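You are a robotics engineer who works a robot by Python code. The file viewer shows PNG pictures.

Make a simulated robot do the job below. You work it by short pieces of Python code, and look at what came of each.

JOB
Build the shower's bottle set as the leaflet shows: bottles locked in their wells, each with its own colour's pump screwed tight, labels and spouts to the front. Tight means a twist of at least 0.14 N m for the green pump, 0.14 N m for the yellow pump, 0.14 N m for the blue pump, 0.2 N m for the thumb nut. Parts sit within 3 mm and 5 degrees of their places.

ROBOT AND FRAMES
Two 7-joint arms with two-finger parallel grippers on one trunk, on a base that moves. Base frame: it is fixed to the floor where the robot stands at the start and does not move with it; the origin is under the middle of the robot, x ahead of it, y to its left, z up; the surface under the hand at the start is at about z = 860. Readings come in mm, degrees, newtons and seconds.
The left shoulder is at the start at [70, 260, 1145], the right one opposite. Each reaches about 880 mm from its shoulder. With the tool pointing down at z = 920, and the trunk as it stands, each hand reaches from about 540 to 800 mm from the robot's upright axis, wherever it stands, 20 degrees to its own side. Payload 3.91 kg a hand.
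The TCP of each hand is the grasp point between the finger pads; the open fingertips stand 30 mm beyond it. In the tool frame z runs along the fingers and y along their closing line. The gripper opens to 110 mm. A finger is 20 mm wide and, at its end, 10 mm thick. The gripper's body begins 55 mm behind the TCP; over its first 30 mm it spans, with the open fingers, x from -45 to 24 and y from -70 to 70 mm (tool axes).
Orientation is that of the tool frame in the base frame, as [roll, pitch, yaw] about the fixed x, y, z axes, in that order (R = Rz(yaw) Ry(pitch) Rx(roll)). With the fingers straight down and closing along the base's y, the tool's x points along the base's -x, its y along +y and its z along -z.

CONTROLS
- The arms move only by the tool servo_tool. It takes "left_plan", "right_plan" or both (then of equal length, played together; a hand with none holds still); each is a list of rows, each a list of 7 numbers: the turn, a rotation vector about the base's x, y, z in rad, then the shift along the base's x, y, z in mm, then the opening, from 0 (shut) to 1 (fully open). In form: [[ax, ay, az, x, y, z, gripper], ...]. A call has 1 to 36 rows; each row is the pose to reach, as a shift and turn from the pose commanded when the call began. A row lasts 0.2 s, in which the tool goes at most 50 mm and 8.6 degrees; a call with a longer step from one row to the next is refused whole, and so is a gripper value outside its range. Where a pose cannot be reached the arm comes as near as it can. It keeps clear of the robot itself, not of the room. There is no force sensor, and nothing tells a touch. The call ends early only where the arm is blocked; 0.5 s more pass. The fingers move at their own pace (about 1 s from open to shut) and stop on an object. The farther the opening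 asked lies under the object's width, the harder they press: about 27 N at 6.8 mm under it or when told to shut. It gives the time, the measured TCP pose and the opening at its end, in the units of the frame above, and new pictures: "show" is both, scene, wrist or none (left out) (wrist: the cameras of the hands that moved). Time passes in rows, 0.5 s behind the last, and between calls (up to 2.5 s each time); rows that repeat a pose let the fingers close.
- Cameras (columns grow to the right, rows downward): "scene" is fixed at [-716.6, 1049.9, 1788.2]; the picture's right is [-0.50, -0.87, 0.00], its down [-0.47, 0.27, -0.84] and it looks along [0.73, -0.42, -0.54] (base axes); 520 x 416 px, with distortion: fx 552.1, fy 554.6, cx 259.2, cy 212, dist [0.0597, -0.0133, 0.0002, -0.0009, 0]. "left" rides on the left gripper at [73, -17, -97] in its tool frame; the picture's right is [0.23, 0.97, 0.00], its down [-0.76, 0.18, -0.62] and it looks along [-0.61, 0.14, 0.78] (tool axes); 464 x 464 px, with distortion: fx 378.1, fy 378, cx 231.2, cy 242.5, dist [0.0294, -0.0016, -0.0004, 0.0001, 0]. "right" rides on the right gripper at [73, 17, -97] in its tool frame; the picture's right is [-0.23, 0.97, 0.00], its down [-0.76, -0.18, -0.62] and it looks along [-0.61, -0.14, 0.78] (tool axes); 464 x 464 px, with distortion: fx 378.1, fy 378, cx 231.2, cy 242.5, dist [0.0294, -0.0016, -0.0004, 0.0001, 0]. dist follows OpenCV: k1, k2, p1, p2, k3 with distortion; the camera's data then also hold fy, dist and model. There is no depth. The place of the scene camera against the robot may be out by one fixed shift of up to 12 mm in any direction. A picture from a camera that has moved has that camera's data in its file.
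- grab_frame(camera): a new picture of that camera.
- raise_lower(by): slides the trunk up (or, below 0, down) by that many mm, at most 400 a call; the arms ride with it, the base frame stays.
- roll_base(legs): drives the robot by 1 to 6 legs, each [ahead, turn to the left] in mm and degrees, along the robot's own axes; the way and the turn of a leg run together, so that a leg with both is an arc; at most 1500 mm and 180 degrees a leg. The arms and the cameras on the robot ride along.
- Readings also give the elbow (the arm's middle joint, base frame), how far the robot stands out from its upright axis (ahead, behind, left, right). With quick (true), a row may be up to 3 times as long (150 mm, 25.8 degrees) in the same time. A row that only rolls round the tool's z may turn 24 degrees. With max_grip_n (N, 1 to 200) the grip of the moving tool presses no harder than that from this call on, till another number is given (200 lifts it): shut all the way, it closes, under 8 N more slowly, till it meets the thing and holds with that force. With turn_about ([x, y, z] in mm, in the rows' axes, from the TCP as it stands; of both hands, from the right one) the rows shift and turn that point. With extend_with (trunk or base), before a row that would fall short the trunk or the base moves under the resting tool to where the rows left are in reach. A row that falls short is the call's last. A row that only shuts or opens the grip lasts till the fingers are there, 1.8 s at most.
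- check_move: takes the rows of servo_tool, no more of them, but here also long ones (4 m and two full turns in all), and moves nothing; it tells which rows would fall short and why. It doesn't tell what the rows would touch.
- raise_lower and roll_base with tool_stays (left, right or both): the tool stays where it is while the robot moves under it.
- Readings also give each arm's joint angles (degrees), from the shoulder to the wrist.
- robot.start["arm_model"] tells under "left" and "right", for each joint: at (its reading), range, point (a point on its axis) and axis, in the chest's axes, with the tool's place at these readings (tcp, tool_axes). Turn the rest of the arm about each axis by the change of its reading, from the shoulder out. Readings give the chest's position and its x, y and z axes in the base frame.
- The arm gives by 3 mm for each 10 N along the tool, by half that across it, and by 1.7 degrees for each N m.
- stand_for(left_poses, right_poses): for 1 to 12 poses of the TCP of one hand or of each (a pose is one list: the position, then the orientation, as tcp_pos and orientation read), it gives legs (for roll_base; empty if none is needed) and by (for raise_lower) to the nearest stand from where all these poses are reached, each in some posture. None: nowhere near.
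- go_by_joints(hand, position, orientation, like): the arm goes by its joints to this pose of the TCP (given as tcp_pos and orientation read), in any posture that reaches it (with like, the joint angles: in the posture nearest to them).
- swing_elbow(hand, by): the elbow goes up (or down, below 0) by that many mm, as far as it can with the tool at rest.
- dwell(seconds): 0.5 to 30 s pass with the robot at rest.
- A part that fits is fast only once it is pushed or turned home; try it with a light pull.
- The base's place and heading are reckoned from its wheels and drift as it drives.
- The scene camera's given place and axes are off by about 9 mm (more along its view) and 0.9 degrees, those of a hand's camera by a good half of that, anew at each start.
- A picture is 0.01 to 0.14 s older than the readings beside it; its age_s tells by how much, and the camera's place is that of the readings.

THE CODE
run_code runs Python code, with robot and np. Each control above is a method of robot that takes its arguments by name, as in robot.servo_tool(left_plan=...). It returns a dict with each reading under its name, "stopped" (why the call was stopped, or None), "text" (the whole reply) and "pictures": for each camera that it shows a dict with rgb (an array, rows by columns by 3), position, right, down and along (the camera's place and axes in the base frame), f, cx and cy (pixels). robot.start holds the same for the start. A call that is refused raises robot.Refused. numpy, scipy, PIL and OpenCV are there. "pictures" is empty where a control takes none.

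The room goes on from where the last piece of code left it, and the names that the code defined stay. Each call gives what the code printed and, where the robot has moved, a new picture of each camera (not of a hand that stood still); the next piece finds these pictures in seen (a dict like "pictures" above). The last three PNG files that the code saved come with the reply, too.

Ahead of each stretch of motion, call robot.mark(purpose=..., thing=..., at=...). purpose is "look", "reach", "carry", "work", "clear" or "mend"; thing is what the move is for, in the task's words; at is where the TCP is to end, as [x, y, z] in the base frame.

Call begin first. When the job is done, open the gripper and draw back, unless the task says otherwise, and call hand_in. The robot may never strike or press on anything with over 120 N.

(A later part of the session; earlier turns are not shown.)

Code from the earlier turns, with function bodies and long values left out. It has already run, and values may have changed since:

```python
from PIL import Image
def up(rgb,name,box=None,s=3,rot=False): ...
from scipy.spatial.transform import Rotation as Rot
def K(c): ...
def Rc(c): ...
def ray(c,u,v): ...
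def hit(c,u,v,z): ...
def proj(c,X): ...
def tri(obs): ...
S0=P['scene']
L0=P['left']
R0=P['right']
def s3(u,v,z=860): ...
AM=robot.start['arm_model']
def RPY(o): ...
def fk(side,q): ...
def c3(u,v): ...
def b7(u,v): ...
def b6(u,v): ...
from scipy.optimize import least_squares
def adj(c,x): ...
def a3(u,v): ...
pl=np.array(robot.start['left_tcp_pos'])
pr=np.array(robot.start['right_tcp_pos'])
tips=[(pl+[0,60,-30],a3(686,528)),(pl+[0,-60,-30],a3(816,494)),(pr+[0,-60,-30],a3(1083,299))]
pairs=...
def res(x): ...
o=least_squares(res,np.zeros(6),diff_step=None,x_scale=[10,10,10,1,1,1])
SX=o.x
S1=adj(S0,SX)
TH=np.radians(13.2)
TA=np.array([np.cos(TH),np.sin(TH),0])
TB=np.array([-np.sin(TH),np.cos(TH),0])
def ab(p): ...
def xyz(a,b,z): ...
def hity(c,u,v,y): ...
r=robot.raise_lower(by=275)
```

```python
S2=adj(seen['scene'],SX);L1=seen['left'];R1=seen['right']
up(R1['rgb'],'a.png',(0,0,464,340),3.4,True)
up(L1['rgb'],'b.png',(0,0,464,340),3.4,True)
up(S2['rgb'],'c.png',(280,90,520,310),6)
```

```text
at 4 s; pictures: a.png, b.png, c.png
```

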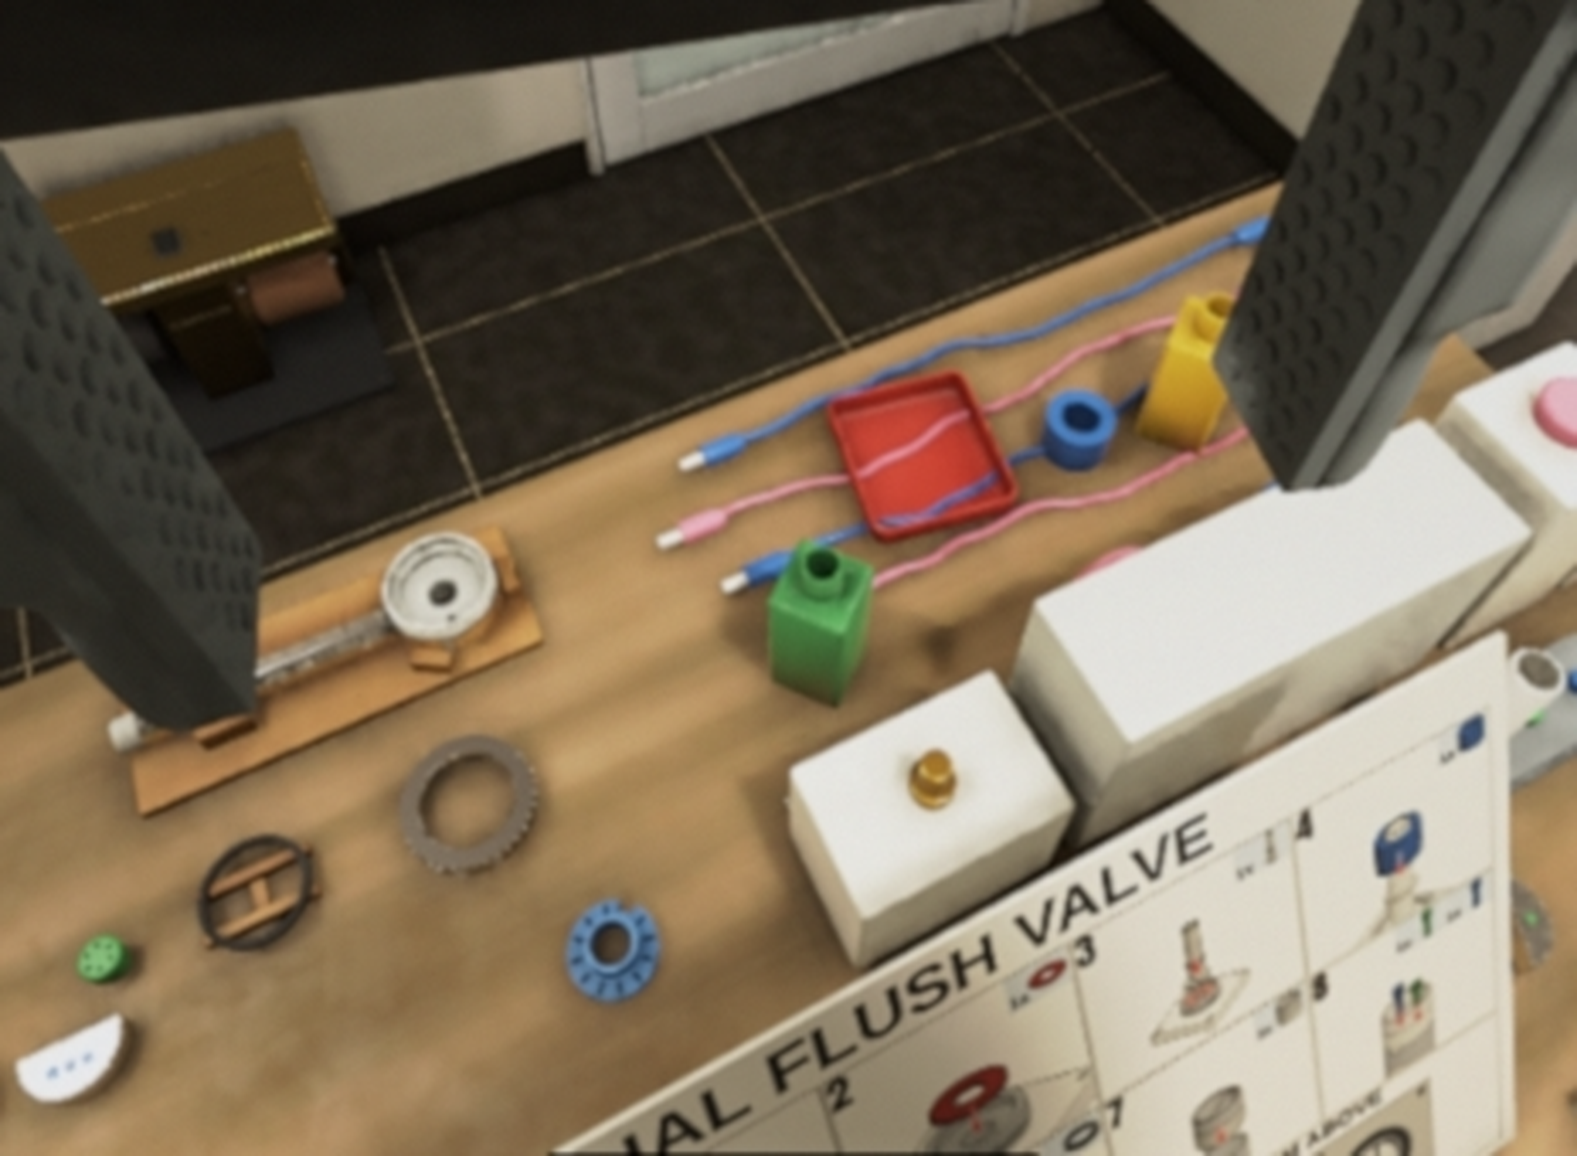

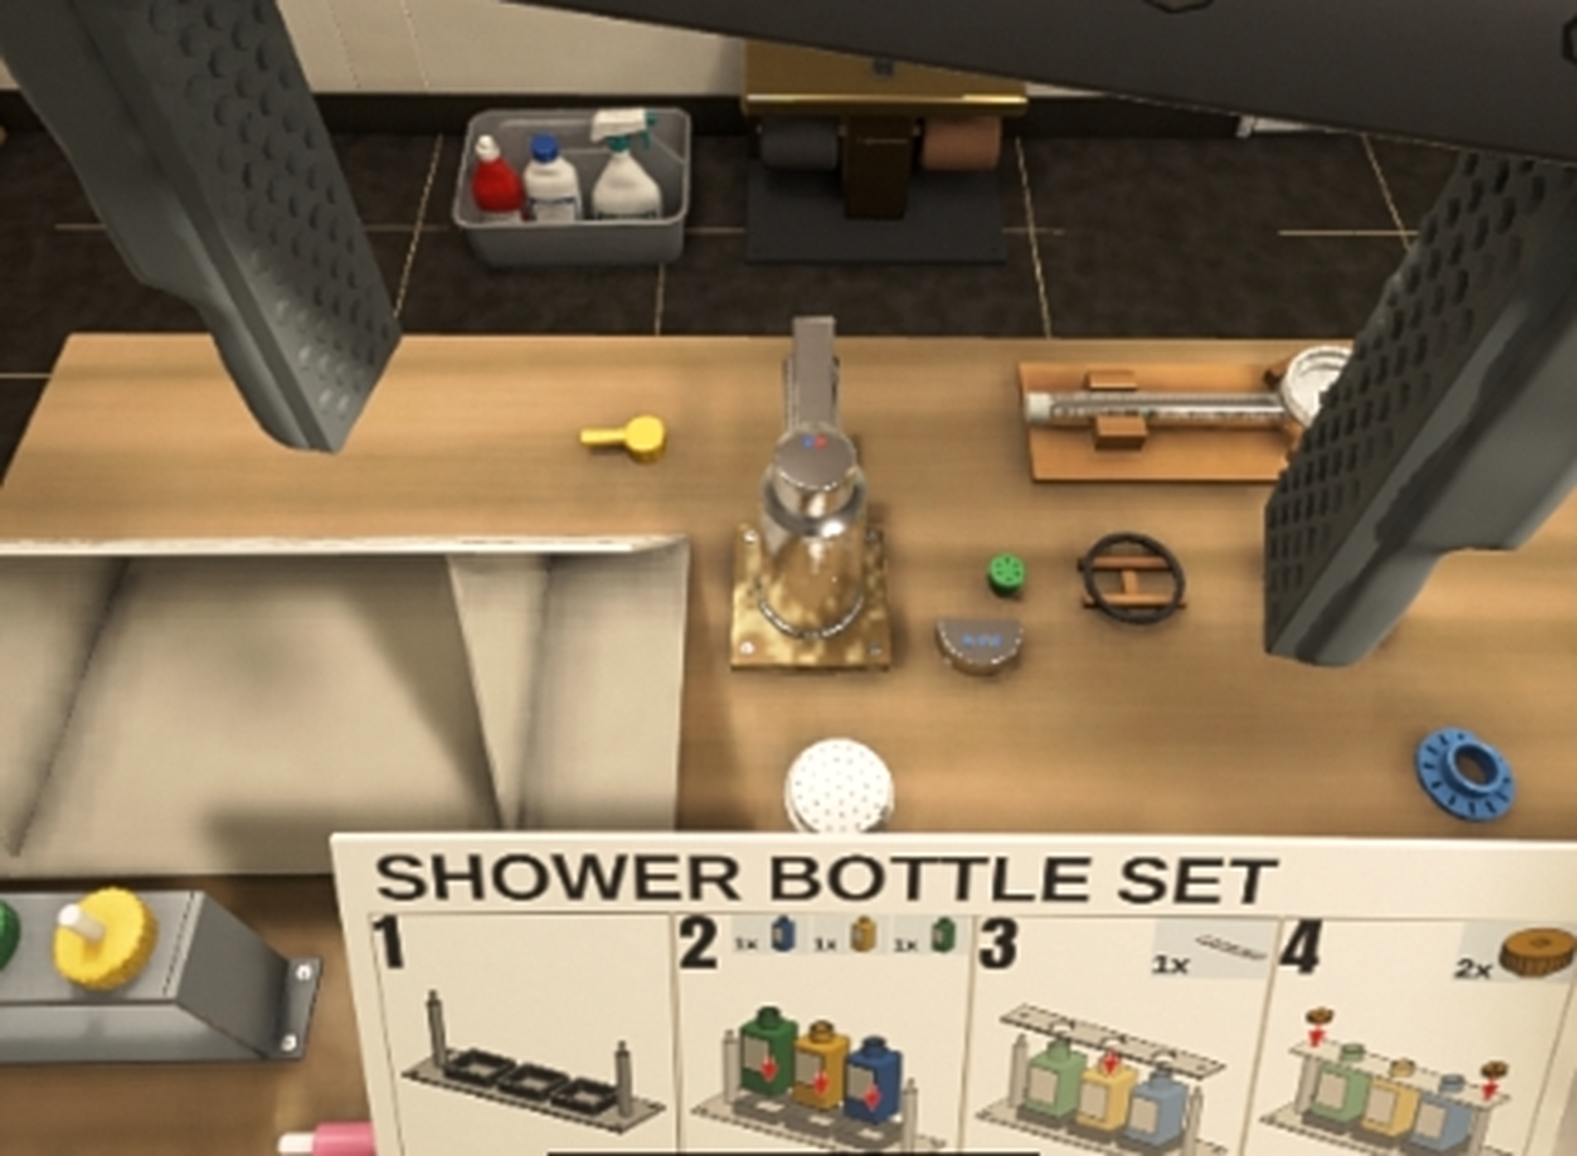

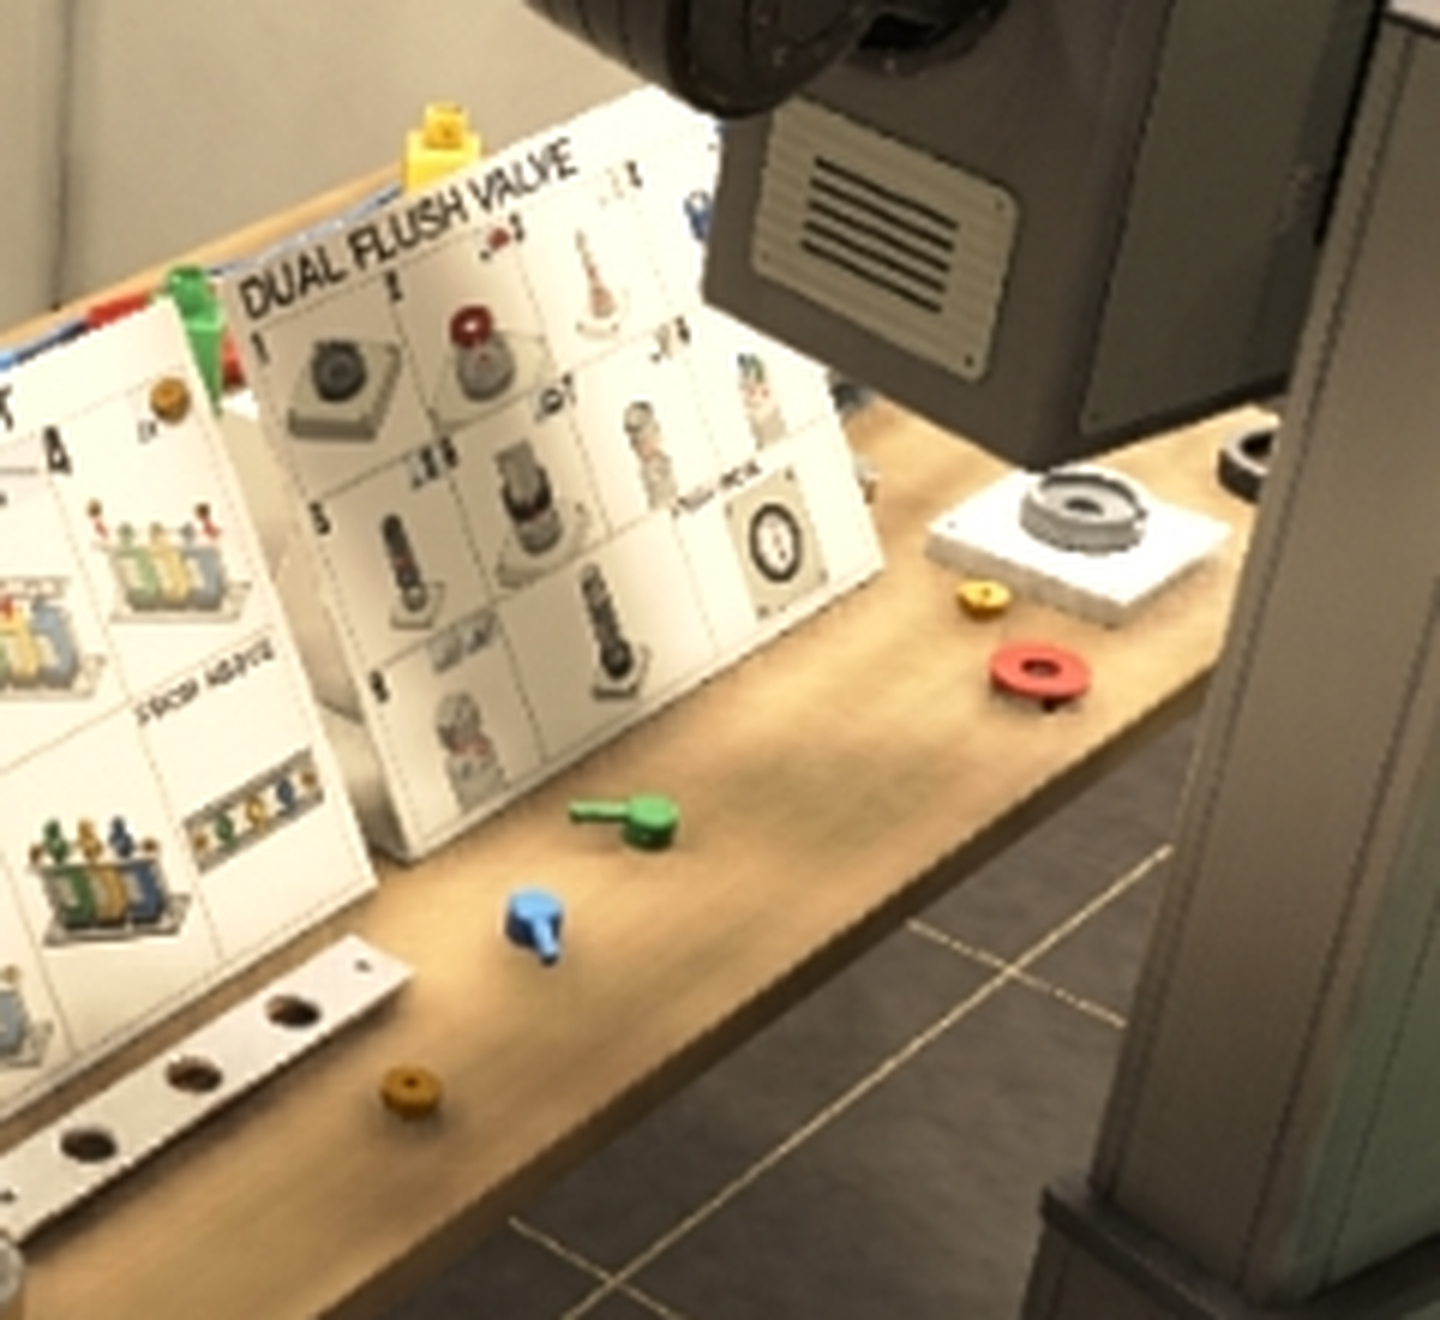

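```python
def d34(u,v): return (464-u/3.4-.5,340-v/3.4-.5)
def e6(u,v): return (280+u/6-.5,90+v/6-.5)
for n,(u,v,z) in dict(nut2=(984,594,870),nut1=(411,1084,870),bluehead=(534,908,875),bluetip=(549,960,870),greenhead=(651,810,875),greentip=(572,812,870),washer=(1040,668,875),plate=(928,528,875),plate2=(1115,603,875)).items():
    p=hit(S2,*e6(u,v),z);print(n,p,ab(p))
def T(n,obs):
    X,e=tri(obs);print(n,X,ab(X),e);return X
T('green neck',[(R0,*c3(736,548)),(R1,*d34(822,565)),(S2,*e6(187,272))])
T('green foot',[(R0,*c3(755,763)),(R1,*d34(838,706))])
T('green foot2',[(R0,*c3(672,742)),(R1,*d34(773,681))])
T('green sh',[(R0,*c3(668,604)),(R1,*d34(769,601))])
T('green sh2',[(R0,*c3(760,632)),(R1,*d34(842,627))])
T('green sh3',[(R0,*c3(799,568)),(R1,*d34(873,567))])
T('yel foot',[(R0,*c3(1100,495)),(R1,*d34(1139,432))])
T('yel neck',[(R1,*d34(1220,305)),(S2,*e6(446,112))])
T('small box',[(R0,*c3(696,791)),(R1,*d34(791,771))])
T('small box2',[(R0,*c3(952,684)),(R1,*d34(994,673))])
T('brass',[(R0,*c3(890,765)),(R1,*d34(935,765))])
T('big box',[(R0,*c3(1022,558)),(R1,*d34(1036,603))])
T('pinkbtn',[(S1,*b6(638,186)),(R1,*d34(1577,405))])
T('leaf3 corner',[(S2,*a3(577,497)),(L1,*d34(690,540))])
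T('leaf1 corner',[(S2,*a3(575,562)),(L1,*d34(332,835))])
T('yel stem',[(S2,*a3(452,737)),(L1,*d34(72,915))])
T('yel head',[(L0,*c3(528,465)),(L1,*d34(645,434))])
for n,(u,v,z) in dict(yh=(645,434,875),ytip=(582,436,872),tab1=(70,335,860),tab2=(1340,342,860),faucet=(812,640,865),ftop=(815,455,1020),ftip=(815,318,1040)).items():
    p=hit(L1,*d34(u,v),z);print(n,p,ab(p))
for n,(u,v,z) in dict(bb1=(1036,603,1030),bb2=(1130,738,1030),bb3=(1530,535,1030),bb4=(1425,420,1030),l2=(1506,632,1125),edge=(1455,335,860),wall=(600,170,0),wall2=(1290,175,0)).items():
    p=hit(R1,*d34(u,v),z);print(n,p,ab(p))
```

```text
nut2 [ 335.8 -280.8  870. ] [ 262.8 -350.1  870. ]
nut1 [155.3 258.5 870. ] [210.2 216.2 870. ]
bluehead [226.  129.6 875. ] [249.6  74.6 875. ]
bluetip [195.4 145.6 870. ] [223.5  97.2 870. ]
greenhead [261.1  25.7 875. ] [260.1 -34.7 875. ]
greentip [285.   54.9 870. ] [290.  -11.6 870. ]
washer [ 259.6 -240.7  875. ] [ 197.8 -293.6  875. ]
plate [ 399.3 -302.1  875. ] [ 319.7 -385.3  875. ]
plate2 [ 287.1 -326.8  875. ] [ 204.9 -383.7  875. ]
green neck [695.7   2.8 986.5] [ 677.9 -156.2  986.5] [array([ 1.5, -0.5]), array([0.6, 1.2]), array([0.9, 0.2])]
green foot [655.3  -0.3 884.9] [ 637.9 -149.9  884.9] [array([0.4, 0.1]), array([-0.3, -0.1])]
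green foot2 [684.   32.4 872.2] [ 673.4 -124.7  872.2] [array([-0.1,  0. ]), array([ 0.1, -0. ])]
green sh [687.6  32.3 968.8] [ 676.8 -125.6  968.8] [array([0.3, 0. ]), array([-0.2, -0. ])]
green sh2 [664.6  -1.9 968. ] [ 646.6 -153.6  968. ] [array([-0.,  0.]), array([ 0., -0.])]
green sh3 [693.9 -27.  970.1] [ 669.4 -184.8  970.1] [array([0., 0.]), array([-0., -0.])]
yel foot [ 806.8 -253.4  861.9] [ 727.6 -430.9  861.9] [array([-0.1,  0. ]), array([ 0.1, -0. ])]
yel neck [ 814.1 -280.1  984.4] [ 728.7 -458.6  984.4] [array([1.1, 0.3]), array([0.6, 0. ])]
small box [597.5  41.2 965.2] [591.1 -96.3 965.2] [array([0.3, 0. ]), array([-0.2, -0. ])]
small box2 [625.1 -72.9 961.6] [ 592.  -213.7  961.6] [array([-0.8, -0.2]), array([0.6, 0.1])]
brass [574.9 -23.3 994. ] [ 554.4 -153.9  994. ] [array([0.1, 0.1]), array([-0., -0.])]
big box [ 628.3  -87.6 1028.3] [ 591.7 -228.7 1028.3] [array([-0.2, -0. ]), array([0.2, 0. ])]
pinkbtn [ 668.3 -397.1 1040.6] [ 560.  -539.2 1040.6] [array([ 0.7, -0.2]), array([1.6, 0.1])]
leaf3 corner [ 489.2  538.9 1104.5] [ 599.4  413.  1104.5] [array([1. , 0.5]), array([1.2, 2. ])]
leaf1 corner [ 345.7  609.5 1132.8] [ 475.7  514.5 1132.8] [array([-0.6, -0.3]), array([-0.8, -1.2])]
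yel stem [ 321.3  734.6 1024.4] [ 480.5  641.8 1024.4] [array([-0.9, -0.4]), array([-1. , -1.5])]
yel head [677.1 633.1 869.8] [803.8 461.7 869.8] [array([ 0.9, -0.1]), array([-0.7,  0.2])]
yh [673.3 633.  875. ] [800.1 462.5 875. ]
ytip [664.8 672.  872. ] [800.6 502.5 872. ]
tab1 [ 672.1 1038.4  860. ] [891.5 857.5 860. ]
tab2 [861.7 201.4 860. ] [885.   -0.7 860. ]
faucet [566.5 501.7 865. ] [666.1 359.1 865. ]
ftop [ 590.1  507.8 1020. ] [ 690.5  359.6 1020. ]
ftip [ 658.2  523.1 1040. ] [ 760.2  359.  1040. ]
bb1 [ 627.4  -87.2 1030. ] [ 590.9 -228.2 1030. ]
bb2 [ 555.2 -105.5 1030. ] [ 516.4 -229.5 1030. ]
bb3 [ 607.8 -339.3 1030. ] [ 514.3 -469.1 1030. ]
bb4 [ 682.1 -325.5 1030. ] [ 589.8 -472.7 1030. ]
l2 [ 532.9 -233.2 1125. ] [ 465.6 -348.7 1125. ]
edge [ 835.6 -510.4  860. ] [ 696.9 -687.7  860. ]
wall [2041.2   49.3    0. ] [1998.5 -418.1    0. ]
wall2 [ 1752.6 -1124.7    -0. ] [ 1449.5 -1495.2    -0. ]
at 4 s; pictures: none, as the robot has not moved
```

```python
np.set_printoptions(precision=2)
def pose(r,s): return np.array(r[s+'_tcp_pos'],float),RPY(r[s+'_orientation'])
for rr,s,c in[(robot.start,'left',L0),(r,'left',L1),(robot.start,'right',R0),(r,'right',R1)]:
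    p,R=pose(rr,s);print(s,R.T@(c['position']-p),(Rc(c)@R).round(4).tolist())
    t,Rr,_,_=fk(s,rr[s+'_joint angles']);C=np.array(rr['chest axes']).T
    print('  fk',C@t+rr['chest position'],p)
g=robot.grab_frame(camera='left');print(g['text']);print(g.keys());print(g['pictures']['left']['position'],L1['position'])
c=robot.check_move(left_plan=[[0,0,0,200,-300,-100,1]]);print(c['text']);print(c.keys())
```

```text
left [ 70.7  -15.73 -98.13] [[0.228, 0.9737, 0.0015], [-0.7615, 0.1793, -0.6228], [-0.6067, 0.1408, 0.7823]]
  fk [ 326.76  456.74 1175.79] [ 325.5  457.  1175.4]
left [ 73.6  -15.13 -99.43] [[0.2268, 0.9739, 0.0031], [-0.7623, 0.1796, -0.6218], [-0.6063, 0.1386, 0.7831]]
  fk [ 326.19  457.71 1451.35] [ 327.4  458.2 1449.3]
right [ 73.8  18.1 -97.4] [[-0.2275, 0.9738, 0.0014], [-0.7613, -0.177, -0.6237], [-0.6072, -0.143, 0.7816]]
  fk [ 450.72   74.32 1229.45] [ 450.5   74.5 1228.3]
right [ 74.57  17.4  -97.17] [[-0.2272, 0.9738, -0.0009], [-0.7616, -0.1782, -0.6229], [-0.6068, -0.1408, 0.7823]]
  fk [ 451.27   74.99 1505.28] [ 452.1   75.7 1503.7]
taken
dict_keys(['stopped', 'text', 'taken', 'pictures'])
[ 253.8  442.9 1548.7] [ 253.8  442.9 1548.7]
left hand would fall short: row 1 (row 1: joint 2, 5 at its end (1 is at the shoulder); short by 107.0 mm and 0.0 degrees; no clear posture reaches the last pose from here; it does with the base -100.0 mm ahead and 0.0 to the left; it does with the tool turned by [-15.0, 0.0, 0.0] degrees about the base axes; with extend_with the robot looks for a place from which the rows are in reach)
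dict_keys(['stopped', 'text', 'left hand would fall short', 'pictures'])
at 4 s; pictures: scene
```

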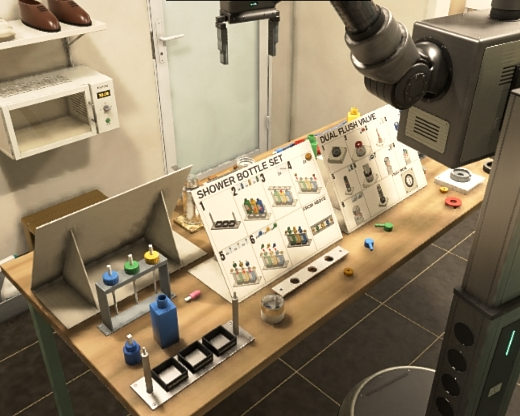

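```python
Z={s:fk(s,np.zeros(7)) for s in('left','right')}
LIM=np.array(AM['left']['range'])
def rod(a,t):
    Kx=np.array([[0,-a[2],a[1]],[a[2],0,-a[0]],[-a[1],a[0],0]]);return np.eye(3)+np.sin(t)*Kx+(1-np.cos(t))*Kx@Kx
def fk(s,q):
    t0,R0_,P0,A0=Z[s];R=np.eye(3);t=np.zeros(3);pts=np.zeros((7,3));axs=np.zeros((7,3))
    for i in range(7):
        p=R@P0[i]+t;a=R@A0[i];pts[i]=p;axs[i]=a
        Q=rod(a,np.radians(q[i]));R=Q@R;t=Q@(t-p)+p
    return R@t0+t,R@R0_,pts,axs
def ik(s,p,R,q0,n=60,mar=2):
    q=np.array(q0,float)
    for it in range(n):
        t,Rr,pts,axs=fk(s,q)
        e=np.r_[(p-t)/300,Rot.from_matrix(R@Rr.T).as_rotvec()]
        if np.abs(e).max()<3e-4: return q,True
        J=np.vstack([np.cross(axs,t-pts).T/300,axs.T]);act=np.ones(7)
        for k in range(3):
            Jm=J*act;dq=np.degrees(Jm.T@np.linalg.solve(Jm@Jm.T+2e-3*np.eye(6),e))
            bad=((q<=LIM[:,0]+mar+1e-6)&(dq<0))|((q>=LIM[:,1]-mar-1e-6)&(dq>0))
            if not bad.any(): break
            act[bad]=0
        m=np.abs(dq).max()
        if m>20: dq*=20/m
        q=np.clip(q+dq,LIM[:,0]+mar,LIM[:,1]-mar)
    return q,False
def Rz(d): return rod(np.array([0,0,1.]),np.radians(d))
def down(psi):
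    # tool down; psi = heading (deg, base frame) in which the hand camera looks (tool -x)
    return Rz(psi)@np.diag([-1.,1,-1])
rng=np.random.default_rng(0)
def sols(s,p,R,stand,N=25):
    # stand = x,y,heading,chest z
    C=Rz(stand[2]);o=np.array([stand[0],stand[1],stand[3]]);out=[]
    for k in range(N):
        q0=rng.uniform(LIM[:,0],LIM[:,1]);q,ok=ik(s,C.T@(p-o),C.T@R,q0)
        if ok:
            pts=fk(s,q)[2];out.append((np.minimum(q-LIM[:,0],LIM[:,1]-q)[:6].min(),q,C@pts[3]+o))
    return sorted(out,key=lambda x:-x[0])
def show(s,p,R,stand,k=6,N=30):
    o=sols(s,p,R,stand,N)
    print(s,p.round(),len(o))
    for m,q,e in o[:k]: print('   m%3d'%m,q.round().astype(int),'elbow ab',ab(e).round())
st=(160,0,0,1420)
show('left',xyz(676,-156,965),down(0),st,10)
show('right',xyz(729,-459,965),down(0),st,10)
```

```text
left [694.   2. 965.] 5
   m 15 [  80   -7 -119   62  -61    3  163] elbow ab [ 620.   44. 1342.]
   m 12 [  74   -5 -104   58  -71   -7  154] elbow ab [ 616.   56. 1309.]
   m  6 [  28  -17  -16   71  -28 -104   49] elbow ab [ 448.   43. 1117.]
   m  3 [  34  -19   -3   59  -69 -105   82] elbow ab [ 474.   26. 1142.]
   m  2 [ 66  -5 -84  53 -81 -24 144] elbow ab [ 604.   62. 1271.]
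right [ 815. -280.  965.] 10
   m 23 [ 46   5   6  44 -46 -91  38] elbow ab [ 441. -409. 1181.]
   m 23 [  78   11 -121   35  -60   19  122] elbow ab [ 509. -436. 1327.]
   m 21 [  79   11 -125   37  -57   21  126] elbow ab [ 509. -438. 1333.]
   m 21 [  77   11 -116   32  -63   16  118] elbow ab [ 508. -433. 1322.]
   m 20 [ 42   0  -2  52  20 -95 -19] elbow ab [ 435. -370. 1161.]
   m 19 [ 42   1   1  54   4 -95  -6] elbow ab [ 429. -376. 1157.]
   m 17 [  75   10 -110   28  -66   12  113] elbow ab [ 508. -428. 1315.]
   m 15 [  75   10 -106   25  -68    9  109] elbow ab [ 509. -423. 1311.]
   m 15 [  81   -7  131   40   53   24 -134] elbow ab [ 531. -365. 1340.]
   m 14 [  74    9 -103   23  -69    8  107] elbow ab [ 509. -420. 1309.]
at 4 s; pictures: none, as the robot has not moved
```

```python
Q4=np.radians(np.linspace(14,144,300))
Gx=31-31*np.cos(Q4)+378.4*np.sin(Q4);Gf=-232.1-31*np.sin(Q4)-378.4*np.cos(Q4);Gd=np.hypot(Gx,Gf)
def manifold(s,p,R,nphi=120):
    # all postures (chest frame) for a TCP pose; returns q (n,7), elbow (n,3), P5 (n,3)
    sg=1 if s=='left' else -1;S=np.array([70,260.2*sg,0]);u=R[:,2];W=p-190*u
    ph=np.linspace(-np.pi,np.pi,nphi,endpoint=False);j6=np.radians(np.linspace(-115,115,116))
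    def calc(ph,j6):
        a6=np.cos(ph)[...,None]*R[:,0]+np.sin(ph)[...,None]*R[:,1]
        d=np.cos(j6)[...,None]*u-np.sin(j6)[...,None]*np.cross(a6,u);x5=np.cross(a6,d);P5=W-77.5*d;v=S-P5;D=np.linalg.norm(v,axis=-1)
        q4=np.interp(-D,-Gd,Q4,left=np.nan,right=np.nan)
        gx=31-31*np.cos(q4)+378.4*np.sin(q4);return a6,d,x5,P5,v,q4,gx,(v*x5).sum(-1)-gx
    PH,J6=np.meshgrid(ph,j6,indexing='ij');rs=calc(PH,J6)[-1]
    i,j=np.nonzero(rs[:,:-1]*rs[:,1:]<0);w=rs[i,j]/(rs[i,j]-rs[i,j+1]);A=ph[i];B=j6[j]+w*(j6[1]-j6[0])
    r2=np.roll(rs,-1,0);i,j=np.nonzero(rs*r2<0);w=rs[i,j]/(rs[i,j]-r2[i,j]);A=np.r_[A,ph[i]+w*(ph[1]-ph[0])];B=np.r_[B,j6[j]]
    if len(A)==0: return np.zeros((0,7)),np.zeros((0,3)),np.zeros((0,3))
    a6,d,x5,P5,v,q4,gx,_=calc(A,B)
    gf=-232.1-31*np.sin(q4)-378.4*np.cos(q4);f=(v-(v*x5).sum(-1)[:,None]*x5)*np.sign(gf)[:,None];f/=np.linalg.norm(f,axis=1)[:,None]
    j5=np.arctan2((np.cross(f,d)*x5).sum(-1),(f*d).sum(-1))*sg
    E=P5+31*x5-232.1*f
    fu=f*np.cos(q4)[:,None]-x5*np.sin(q4)[:,None];xu=x5*np.cos(q4)[:,None]+f*np.sin(q4)[:,None]
    j7=np.arctan2((np.cross(-a6,R[:,1])*(-u*sg)).sum(-1),(-a6*R[:,1]).sum(-1))
    out=[]
    for br in(0,1):
        j2=np.arcsin(np.clip(fu[:,1]*sg,-1,1));j1=np.arctan2(fu[:,0],-fu[:,2])
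        if br: j2=np.pi-j2;j1=(j1+2*np.pi)%(2*np.pi)-np.pi
        x0=np.c_[np.cos(j1),0*j1,np.sin(j1)]
        j3=np.arctan2((np.cross(x0,xu)*(-fu*sg)).sum(-1),(x0*xu).sum(-1))
        out.append(np.degrees(np.c_[j1,j2,j3,q4,j5,B,j7]))
    q=np.vstack(out);E=np.vstack([E,E]);P5=np.vstack([P5,P5])
    ok=((q[:,:6]>LIM[:6,0])&(q[:,:6]<LIM[:6,1])).all(1)
    return q[ok],E[ok],P5[ok]
def margin(q): return np.minimum(q-LIM[:,0],LIM[:,1]-q)[...,:6].min(-1)
def man(s,p,R,stand,n=120):
    C=Rz(stand[2]);o=np.array([stand[0],stand[1],stand[3]])
    q,E,P5=manifold(s,C.T@(p-o),C.T@R,n);return q,E@C.T+o,P5@C.T+o
for s,p in(('left',xyz(676,-156,965)),('right',xyz(729,-459,965))):
    q,E,P5=man(s,p,down(0),st);i=np.argmax(margin(q));print(len(q),q[i],fk(s,q[i])[0]+[160,0,1420],p,fk(s,q[i])[1].round(2).tolist())
def safe(E,p):
    a=E@TA
    if p@TA>560: return E[:,2]>1250
    return (E[:,2]>1230)|((a<330)&(E[:,2]>1100))
TG=dict(left=dict(w1=(254,763,960),w3=(254,626,960),w2h=(254,695,1130),bb=(349,708,960),r1=(475,642,1025),r3=(475,770,1025),r3h=(475,770,1140),r1h=(475,642,1140)),
 right=dict(w2=(254,695,960),w2h=(254,695,1090),bar=(284,277,891),n1=(210,216,891),n2=(263,-350,891),p1=(251,818,1005),p2=(251,580,1005),hb=(250,75,892),hg=(260,-35,892),hy=(802,462,892),h1=(254,763,1060)))
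def ev(a,b,h,z):
    o=xyz(a,b,0);stand=(o[0],o[1],h+13.2,z);d={}
    for s in TG:
        for n,t in TG[s].items():
            p=xyz(*t);q,E,_=man(s,p,down(0),stand,60);k=safe(E,p)
            d[s[0]+n]=int(margin(q[k]).max()) if k.any() else -1
    return d
import time;t0=time.time();RS=[]
for a in(-50,30,100):
  for b in(250,330,410,490):
    for h in(15,30,45,60):
      for z in(1340,1420):
        d=ev(a,b,h,z);RS.append((sum(min(v,15) if v>=0 else -15 for v in d.values()),a,b,h,z,d))
RS.sort(key=lambda x:-x[0]);print(time.time()-t0)
for x in RS[:12]: print(x)
```

```text
87 [  77.45   -6.28 -112.13   60.46  -65.96   -1.    158.96] [693.82   2.39 965.2 ] [693.76   2.49 965.  ] [[-1.0, -0.0, 0.0], [-0.0, 1.0, 0.0], [-0.0, 0.0, -1.0]]
148 [ 49.01   7.     2.74  38.91 -55.12 -86.94  48.  ] [ 814.4  -280.47  965.02] [ 814.55 -280.4   965.  ] [[-1.0, 0.0, -0.0], [0.0, 1.0, 0.0], [0.0, 0.0, -1.0]]
6.257741451263428
(143, 30, 410, 30, 1420, {'lw1': 21, 'lw3': 20, 'lw2h': 5, 'lbb': 22, 'lr1': 15, 'lr3': 24, 'lr3h': 23, 'lr1h': 16, 'rw2': 2, 'rw2h': 0, 'rbar': 13, 'rn1': 11, 'rn2': 30, 'rp1': -1, 'rp2': 7, 'rhb': 17, 'rhg': 29, 'rhy': -1, 'rh1': -1})
(142, -50, 410, 30, 1420, {'lw1': 24, 'lw3': 21, 'lw2h': 22, 'lbb': 24, 'lr1': 4, 'lr3': 12, 'lr3h': 15, 'lr1h': 6, 'rw2': 7, 'rw2h': 7, 'rbar': 18, 'rn1': 5, 'rn2': 32, 'rp1': -1, 'rp2': 15, 'rhb': 20, 'rhg': 11, 'rhy': -1, 'rh1': -1})
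(130, -50, 490, 15, 1420, {'lw1': 23, 'lw3': 19, 'lw2h': 8, 'lbb': 24, 'lr1': 18, 'lr3': 23, 'lr3h': 21, 'lr1h': 18, 'rw2': 3, 'rw2h': 2, 'rbar': 23, 'rn1': 16, 'rn2': -1, 'rp1': -1, 'rp2': 12, 'rhb': 28, 'rhg': 32, 'rhy': -1, 'rh1': -1})
(128, 30, 330, 45, 1420, {'lw1': 25, 'lw3': 22, 'lw2h': 23, 'lbb': 23, 'lr1': 1, 'lr3': 8, 'lr3h': 7, 'lr1h': 4, 'rw2': 6, 'rw2h': 7, 'rbar': 13, 'rn1': 9, 'rn2': 20, 'rp1': -1, 'rp2': 13, 'rhb': 15, 'rhg': 26, 'rhy': -1, 'rh1': -1})
(120, -50, 330, 30, 1420, {'lw1': 26, 'lw3': 24, 'lw2h': 20, 'lbb': 25, 'lr1': 9, 'lr3': 17, 'lr3h': 17, 'lr1h': 12, 'rw2': -1, 'rw2h': -1, 'rbar': 16, 'rn1': 14, 'rn2': 43, 'rp1': -1, 'rp2': 10, 'rhb': 16, 'rhg': 23, 'rhy': -1, 'rh1': -1})
(117, -50, 490, 30, 1420, {'lw1': 22, 'lw3': 12, 'lw2h': 21, 'lbb': 17, 'lr1': -1, 'lr3': 6, 'lr3h': 10, 'lr1h': -1, 'rw2': 14, 'rw2h': 13, 'rbar': 17, 'rn1': 14, 'rn2': -1, 'rp1': 1, 'rp2': 13, 'rhb': 20, 'rhg': 11, 'rhy': -1, 'rh1': 8})
(108, -50, 410, 15, 1420, {'lw1': 23, 'lw3': 22, 'lw2h': 6, 'lbb': 24, 'lr1': 24, 'lr3': 23, 'lr3h': 20, 'lr1h': 22, 'rw2': -1, 'rw2h': -1, 'rbar': 22, 'rn1': 6, 'rn2': 47, 'rp1': -1, 'rp2': 6, 'rhb': 22, 'rhg': 32, 'rhy': -1, 'rh1': -1})
(108, 30, 410, 45, 1420, {'lw1': 23, 'lw3': 14, 'lw2h': 17, 'lbb': 17, 'lr1': -1, 'lr3': 3, 'lr3h': 6, 'lr1h': -1, 'rw2': 12, 'rw2h': 11, 'rbar': -1, 'rn1': 13, 'rn2': -1, 'rp1': 1, 'rp2': 10, 'rhb': 23, 'rhg': 34, 'rhy': 22, 'rh1': 8})
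(108, 100, 410, 45, 1420, {'lw1': 19, 'lw3': 12, 'lw2h': 5, 'lbb': 22, 'lr1': 6, 'lr3': 16, 'lr3h': 17, 'lr1h': 7, 'rw2': 5, 'rw2h': 3, 'rbar': -1, 'rn1': 7, 'rn2': -1, 'rp1': -1, 'rp2': 3, 'rhb': 24, 'rhg': 29, 'rhy': 32, 'rh1': 0})
(106, -50, 250, 30, 1420, {'lw1': 27, 'lw3': 24, 'lw2h': 22, 'lbb': 26, 'lr1': 14, 'lr3': 20, 'lr3h': 14, 'lr1h': 17, 'rw2': -1, 'rw2h': -1, 'rbar': 20, 'rn1': 7, 'rn2': 30, 'rp1': -1, 'rp2': 1, 'rhb': 10, 'rhg': 18, 'rhy': -1, 'rh1': -1})
(105, -50, 410, 30, 1340, {'lw1': 22, 'lw3': 20, 'lw2h': 19, 'lbb': 24, 'lr1': 5, 'lr3': 15, 'lr3h': 15, 'lr1h': 6, 'rw2': 7, 'rw2h': 8, 'rbar': 3, 'rn1': -1, 'rn2': 38, 'rp1': -1, 'rp2': 16, 'rhb': 1, 'rhg': 19, 'rhy': -1, 'rh1': -1})
(105, -50, 490, 15, 1340, {'lw1': 7, 'lw3': 18, 'lw2h': 5, 'lbb': 23, 'lr1': 19, 'lr3': 22, 'lr3h': 21, 'lr1h': 19, 'rw2': 2, 'rw2h': 3, 'rbar': -1, 'rn1': 1, 'rn2': 25, 'rp1': -1, 'rp2': 13, 'rhb': 14, 'rhg': 29, 'rhy': -1, 'rh1': -1})
at 4 s; pictures: none, as the robot has not moved
```

```python
for y in(60,75,90):
    print(y,[hity(S2,*e6(u,v),y).round() for u,v in[(1045,1190),(1092,1185),(1045,1215),(1385,10)]])
for d,h in[(110,0),(130,0),(120,4),(130,4),(130,8),(140,4)]:
  for z in(1420,1380):
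    stand=(d*np.cos(np.radians(h/2)),d*np.sin(np.radians(h/2)),h,z);o=[]
    for s,t in(('left',(676,-156,965)),('left',(676,-156,1100)),('right',(729,-459,965)),('right',(729,-459,1100))):
        q,E,_=man(s,xyz(*t),down(0),stand);k=E[:,2]>1260
        if k.any():
            i=np.argmax(margin(q[k]));o.append((int(margin(q[k])[i]),int(q[k][i,3]),int(E[k][i,2])))
        else:o.append(None)
    print(d,h,z,o)
up(S2['rgb'],'a.png',(330,200,520,416),5)
```

```text
60 [array([-27.,  60., 858.]), array([-48.,  60., 877.]), array([-30.,  60., 847.]), array([ -44.,   60., 1387.])]
75 [array([-38.,  75., 872.]), array([-58.,  75., 890.]), array([-40.,  75., 861.]), array([ -55.,   75., 1393.])]
90 [array([-48.,  90., 887.]), array([-69.,  90., 904.]), array([-51.,  90., 875.]), array([ -65.,   90., 1399.])]
110 0 1420 [(9, 32, 1309), (15, 61, 1437), None, (20, 23, 1311)]
110 0 1380 [(12, 45, 1306), (15, 64, 1431), None, (13, 22, 1290)]
130 0 1420 [(13, 46, 1313), (16, 68, 1445), (15, 17, 1260), (17, 41, 1425)]
130 0 1380 [(15, 55, 1315), (17, 71, 1439), (11, 22, 1296), (16, 44, 1414)]
120 4 1420 [(5, 21, 1260), (9, 52, 1418), (7, 18, 1303), (18, 46, 1430)]
120 4 1380 [(5, 37, 1302), (9, 57, 1415), (20, 24, 1300), (17, 50, 1424)]
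130 4 1420 [(6, 24, 1260), (10, 57, 1424), (19, 24, 1315), (19, 52, 1438)]
130 4 1380 [(7, 39, 1290), (10, 61, 1422), (22, 37, 1317), (17, 54, 1426)]
130 8 1420 [None, (2, 43, 1405), (25, 39, 1334), (19, 60, 1445)]
130 8 1380 [None, (3, 47, 1397), (23, 47, 1327), (18, 64, 1446)]
140 4 1420 [(7, 30, 1287), (11, 62, 1429), (24, 33, 1327), (20, 57, 1444)]
140 4 1380 [(9, 46, 1295), (11, 65, 1422), (23, 44, 1325), (17, 59, 1432)]
at 4 s; pictures: a.png
```

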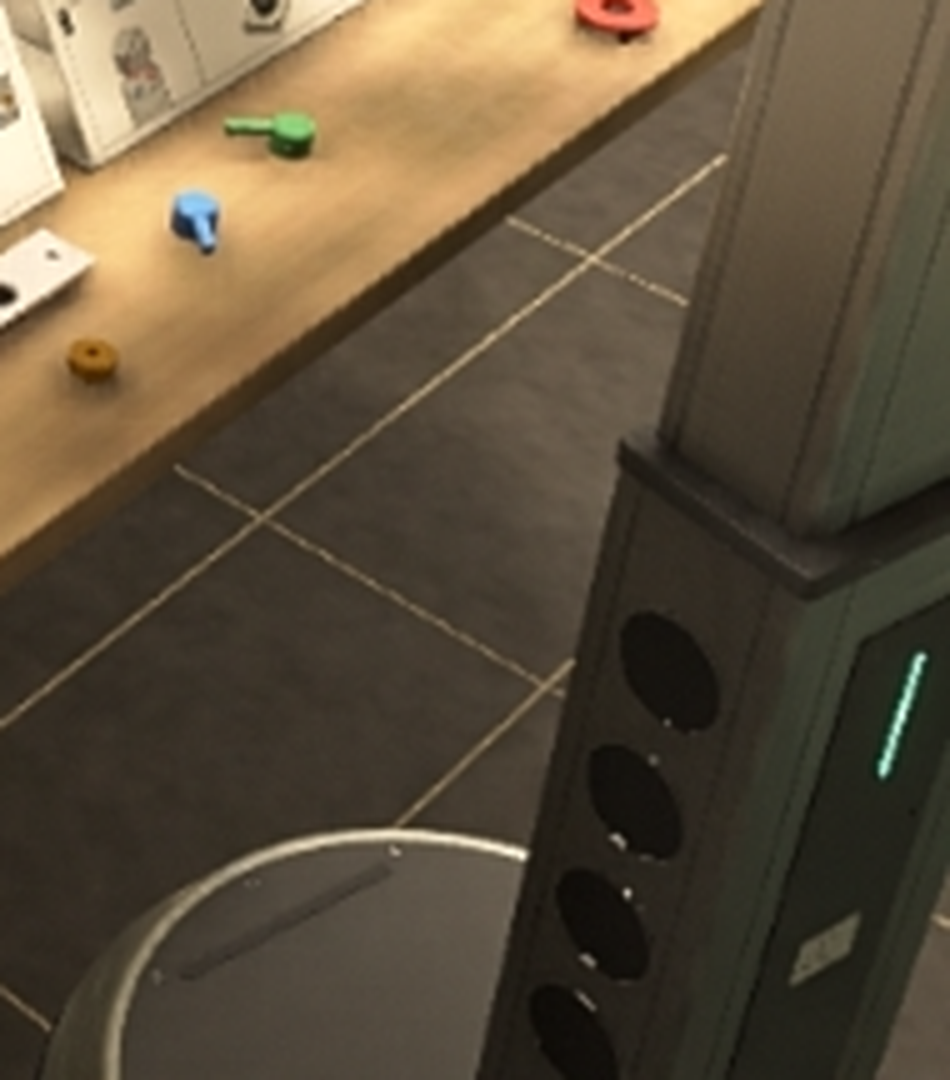

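```python
robot.mark(purpose="reach",thing="green and yellow bottles",at=[585,90,1500])
r=robot.roll_base(legs=[[135,2]])
print(r['text'])
```

```text
time_s: 5.8
left_tcp_pos: [441.9, 471.2, 1449.9]
left_orientation: [-179.9, 0.0, -177.9]
left_opening: 109.9
left_joint angles: [5.1, 138.7, 12.1, 120.0, -74.1, 49.6, 130.6]
left_elbow: [186.7, 512.1, 1708.2]
right_tcp_pos: [580.4, 95.0, 1503.7]
right_orientation: [180.0, 0.0, -177.9]
right_opening: 109.9
right_joint angles: [153.8, -16.6, -126.4, 72.5, -47.4, 74.0, -171.7]
right_elbow: [381.8, -118.7, 1729.1]
trunk travel left (down, up): [-929.0, 11.0]
robot x, y, heading: [127.8, 1.4, 1.9]
stands out: [496.0, 284.0, 588.0, 330.0]
chest position: [132.3, 2.6, 1418.0]
chest axes: [[0.9993, 0.0366, -0.0006], [-0.0366, 0.9993, -0.0005], [0.0006, 0.0006, 1.0]]
at 6 s; pictures: scene, right, left
```

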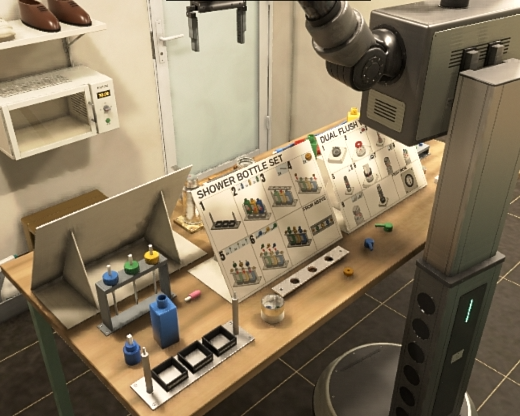

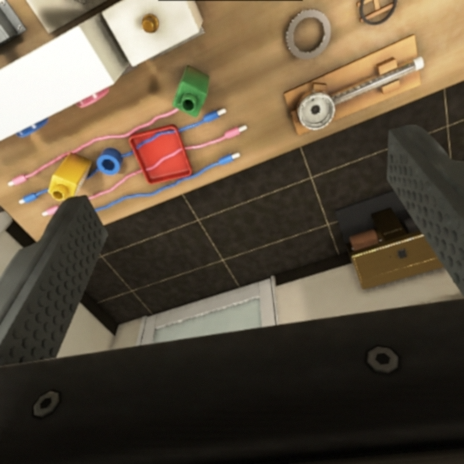

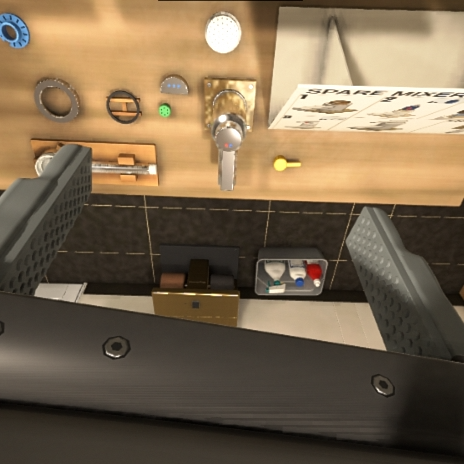

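```python
L2=seen['left'];R2=seen['right'];r2=r
def crop(c,name,box,s=None,rot=False,marks=None,grid=True,gamma=1):
    # enlarged crop with pixel-coordinate ticks (unrotated picture coordinates)
    from PIL import ImageDraw
    x0,y0,x1,y1=[int(round(v)) for v in box];s=s or int(1200/max(x1-x0,y1-y0))
    a=np.asarray(c['rgb']).astype(np.float32)
    if gamma!=1: a=255*(a/255)**gamma
    im=Image.fromarray(a.astype(np.uint8)).crop((x0,y0,x1,y1)).resize(((x1-x0)*s,(y1-y0)*s),Image.BICUBIC);d=ImageDraw.Draw(im)
    f=lambda u,v:((u-x0+.5)*s,(v-y0+.5)*s)
    if grid:
        stp=10 if x1-x0<200 else 20
        for u in range(-(-x0//stp)*stp,x1,stp): X=f(u,0)[0];d.line([X,0,X,8],fill='cyan');d.text((X+2,8),str(u),fill='cyan')
        for v in range(-(-y0//stp)*stp,y1,stp): Y=f(0,v)[1];d.line([0,Y,8,Y],fill='cyan');d.text((10,Y-5),str(v),fill='cyan')
    for m in marks or []:
        col='magenta'
        if isinstance(m,tuple): m,col=m
        m=np.atleast_2d(m)
        if len(m)==1: X,Y=f(*m[0]);d.line([X-6,Y,X+6,Y],fill=col);d.line([X,Y-6,X,Y+6],fill=col)
        else: d.line([f(*p) for p in m],fill=col)
    if name: im.save(name)
    return im
def sq(c,w,ang,z,w2=None):
    w2=w2 or w
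    return np.array([np.array([c[0],c[1],z])+Rz(ang)@[sx*w/2,sy*w2/2,0] for sx,sy in[(1,1),(-1,1),(-1,-1),(1,-1),(1,1)]])
def circ(c,rad,n=48,R=np.eye(3)):
    t=np.linspace(0,2*np.pi,n+1);return np.array(c)+np.c_[rad*np.cos(t),rad*np.sin(t),0*t]@R.T
def botmarks(c,p,ang,w=41,zs=968,zt=985):
    return [proj(c,sq(p,w,ang,zs)),proj(c,sq(p,w,ang,860)),proj(c,circ([p[0],p[1],zt],10.5))]
G=np.array([694,2.5]);Y=np.array([814,-280])
crop(R2,'a.png',(150,50,230,130),marks=botmarks(R2,G,53))
crop(R2,'b.png',(30,135,110,215),marks=botmarks(R2,Y,53))
```

```text
at 6 s; pictures: a.png, b.png
```

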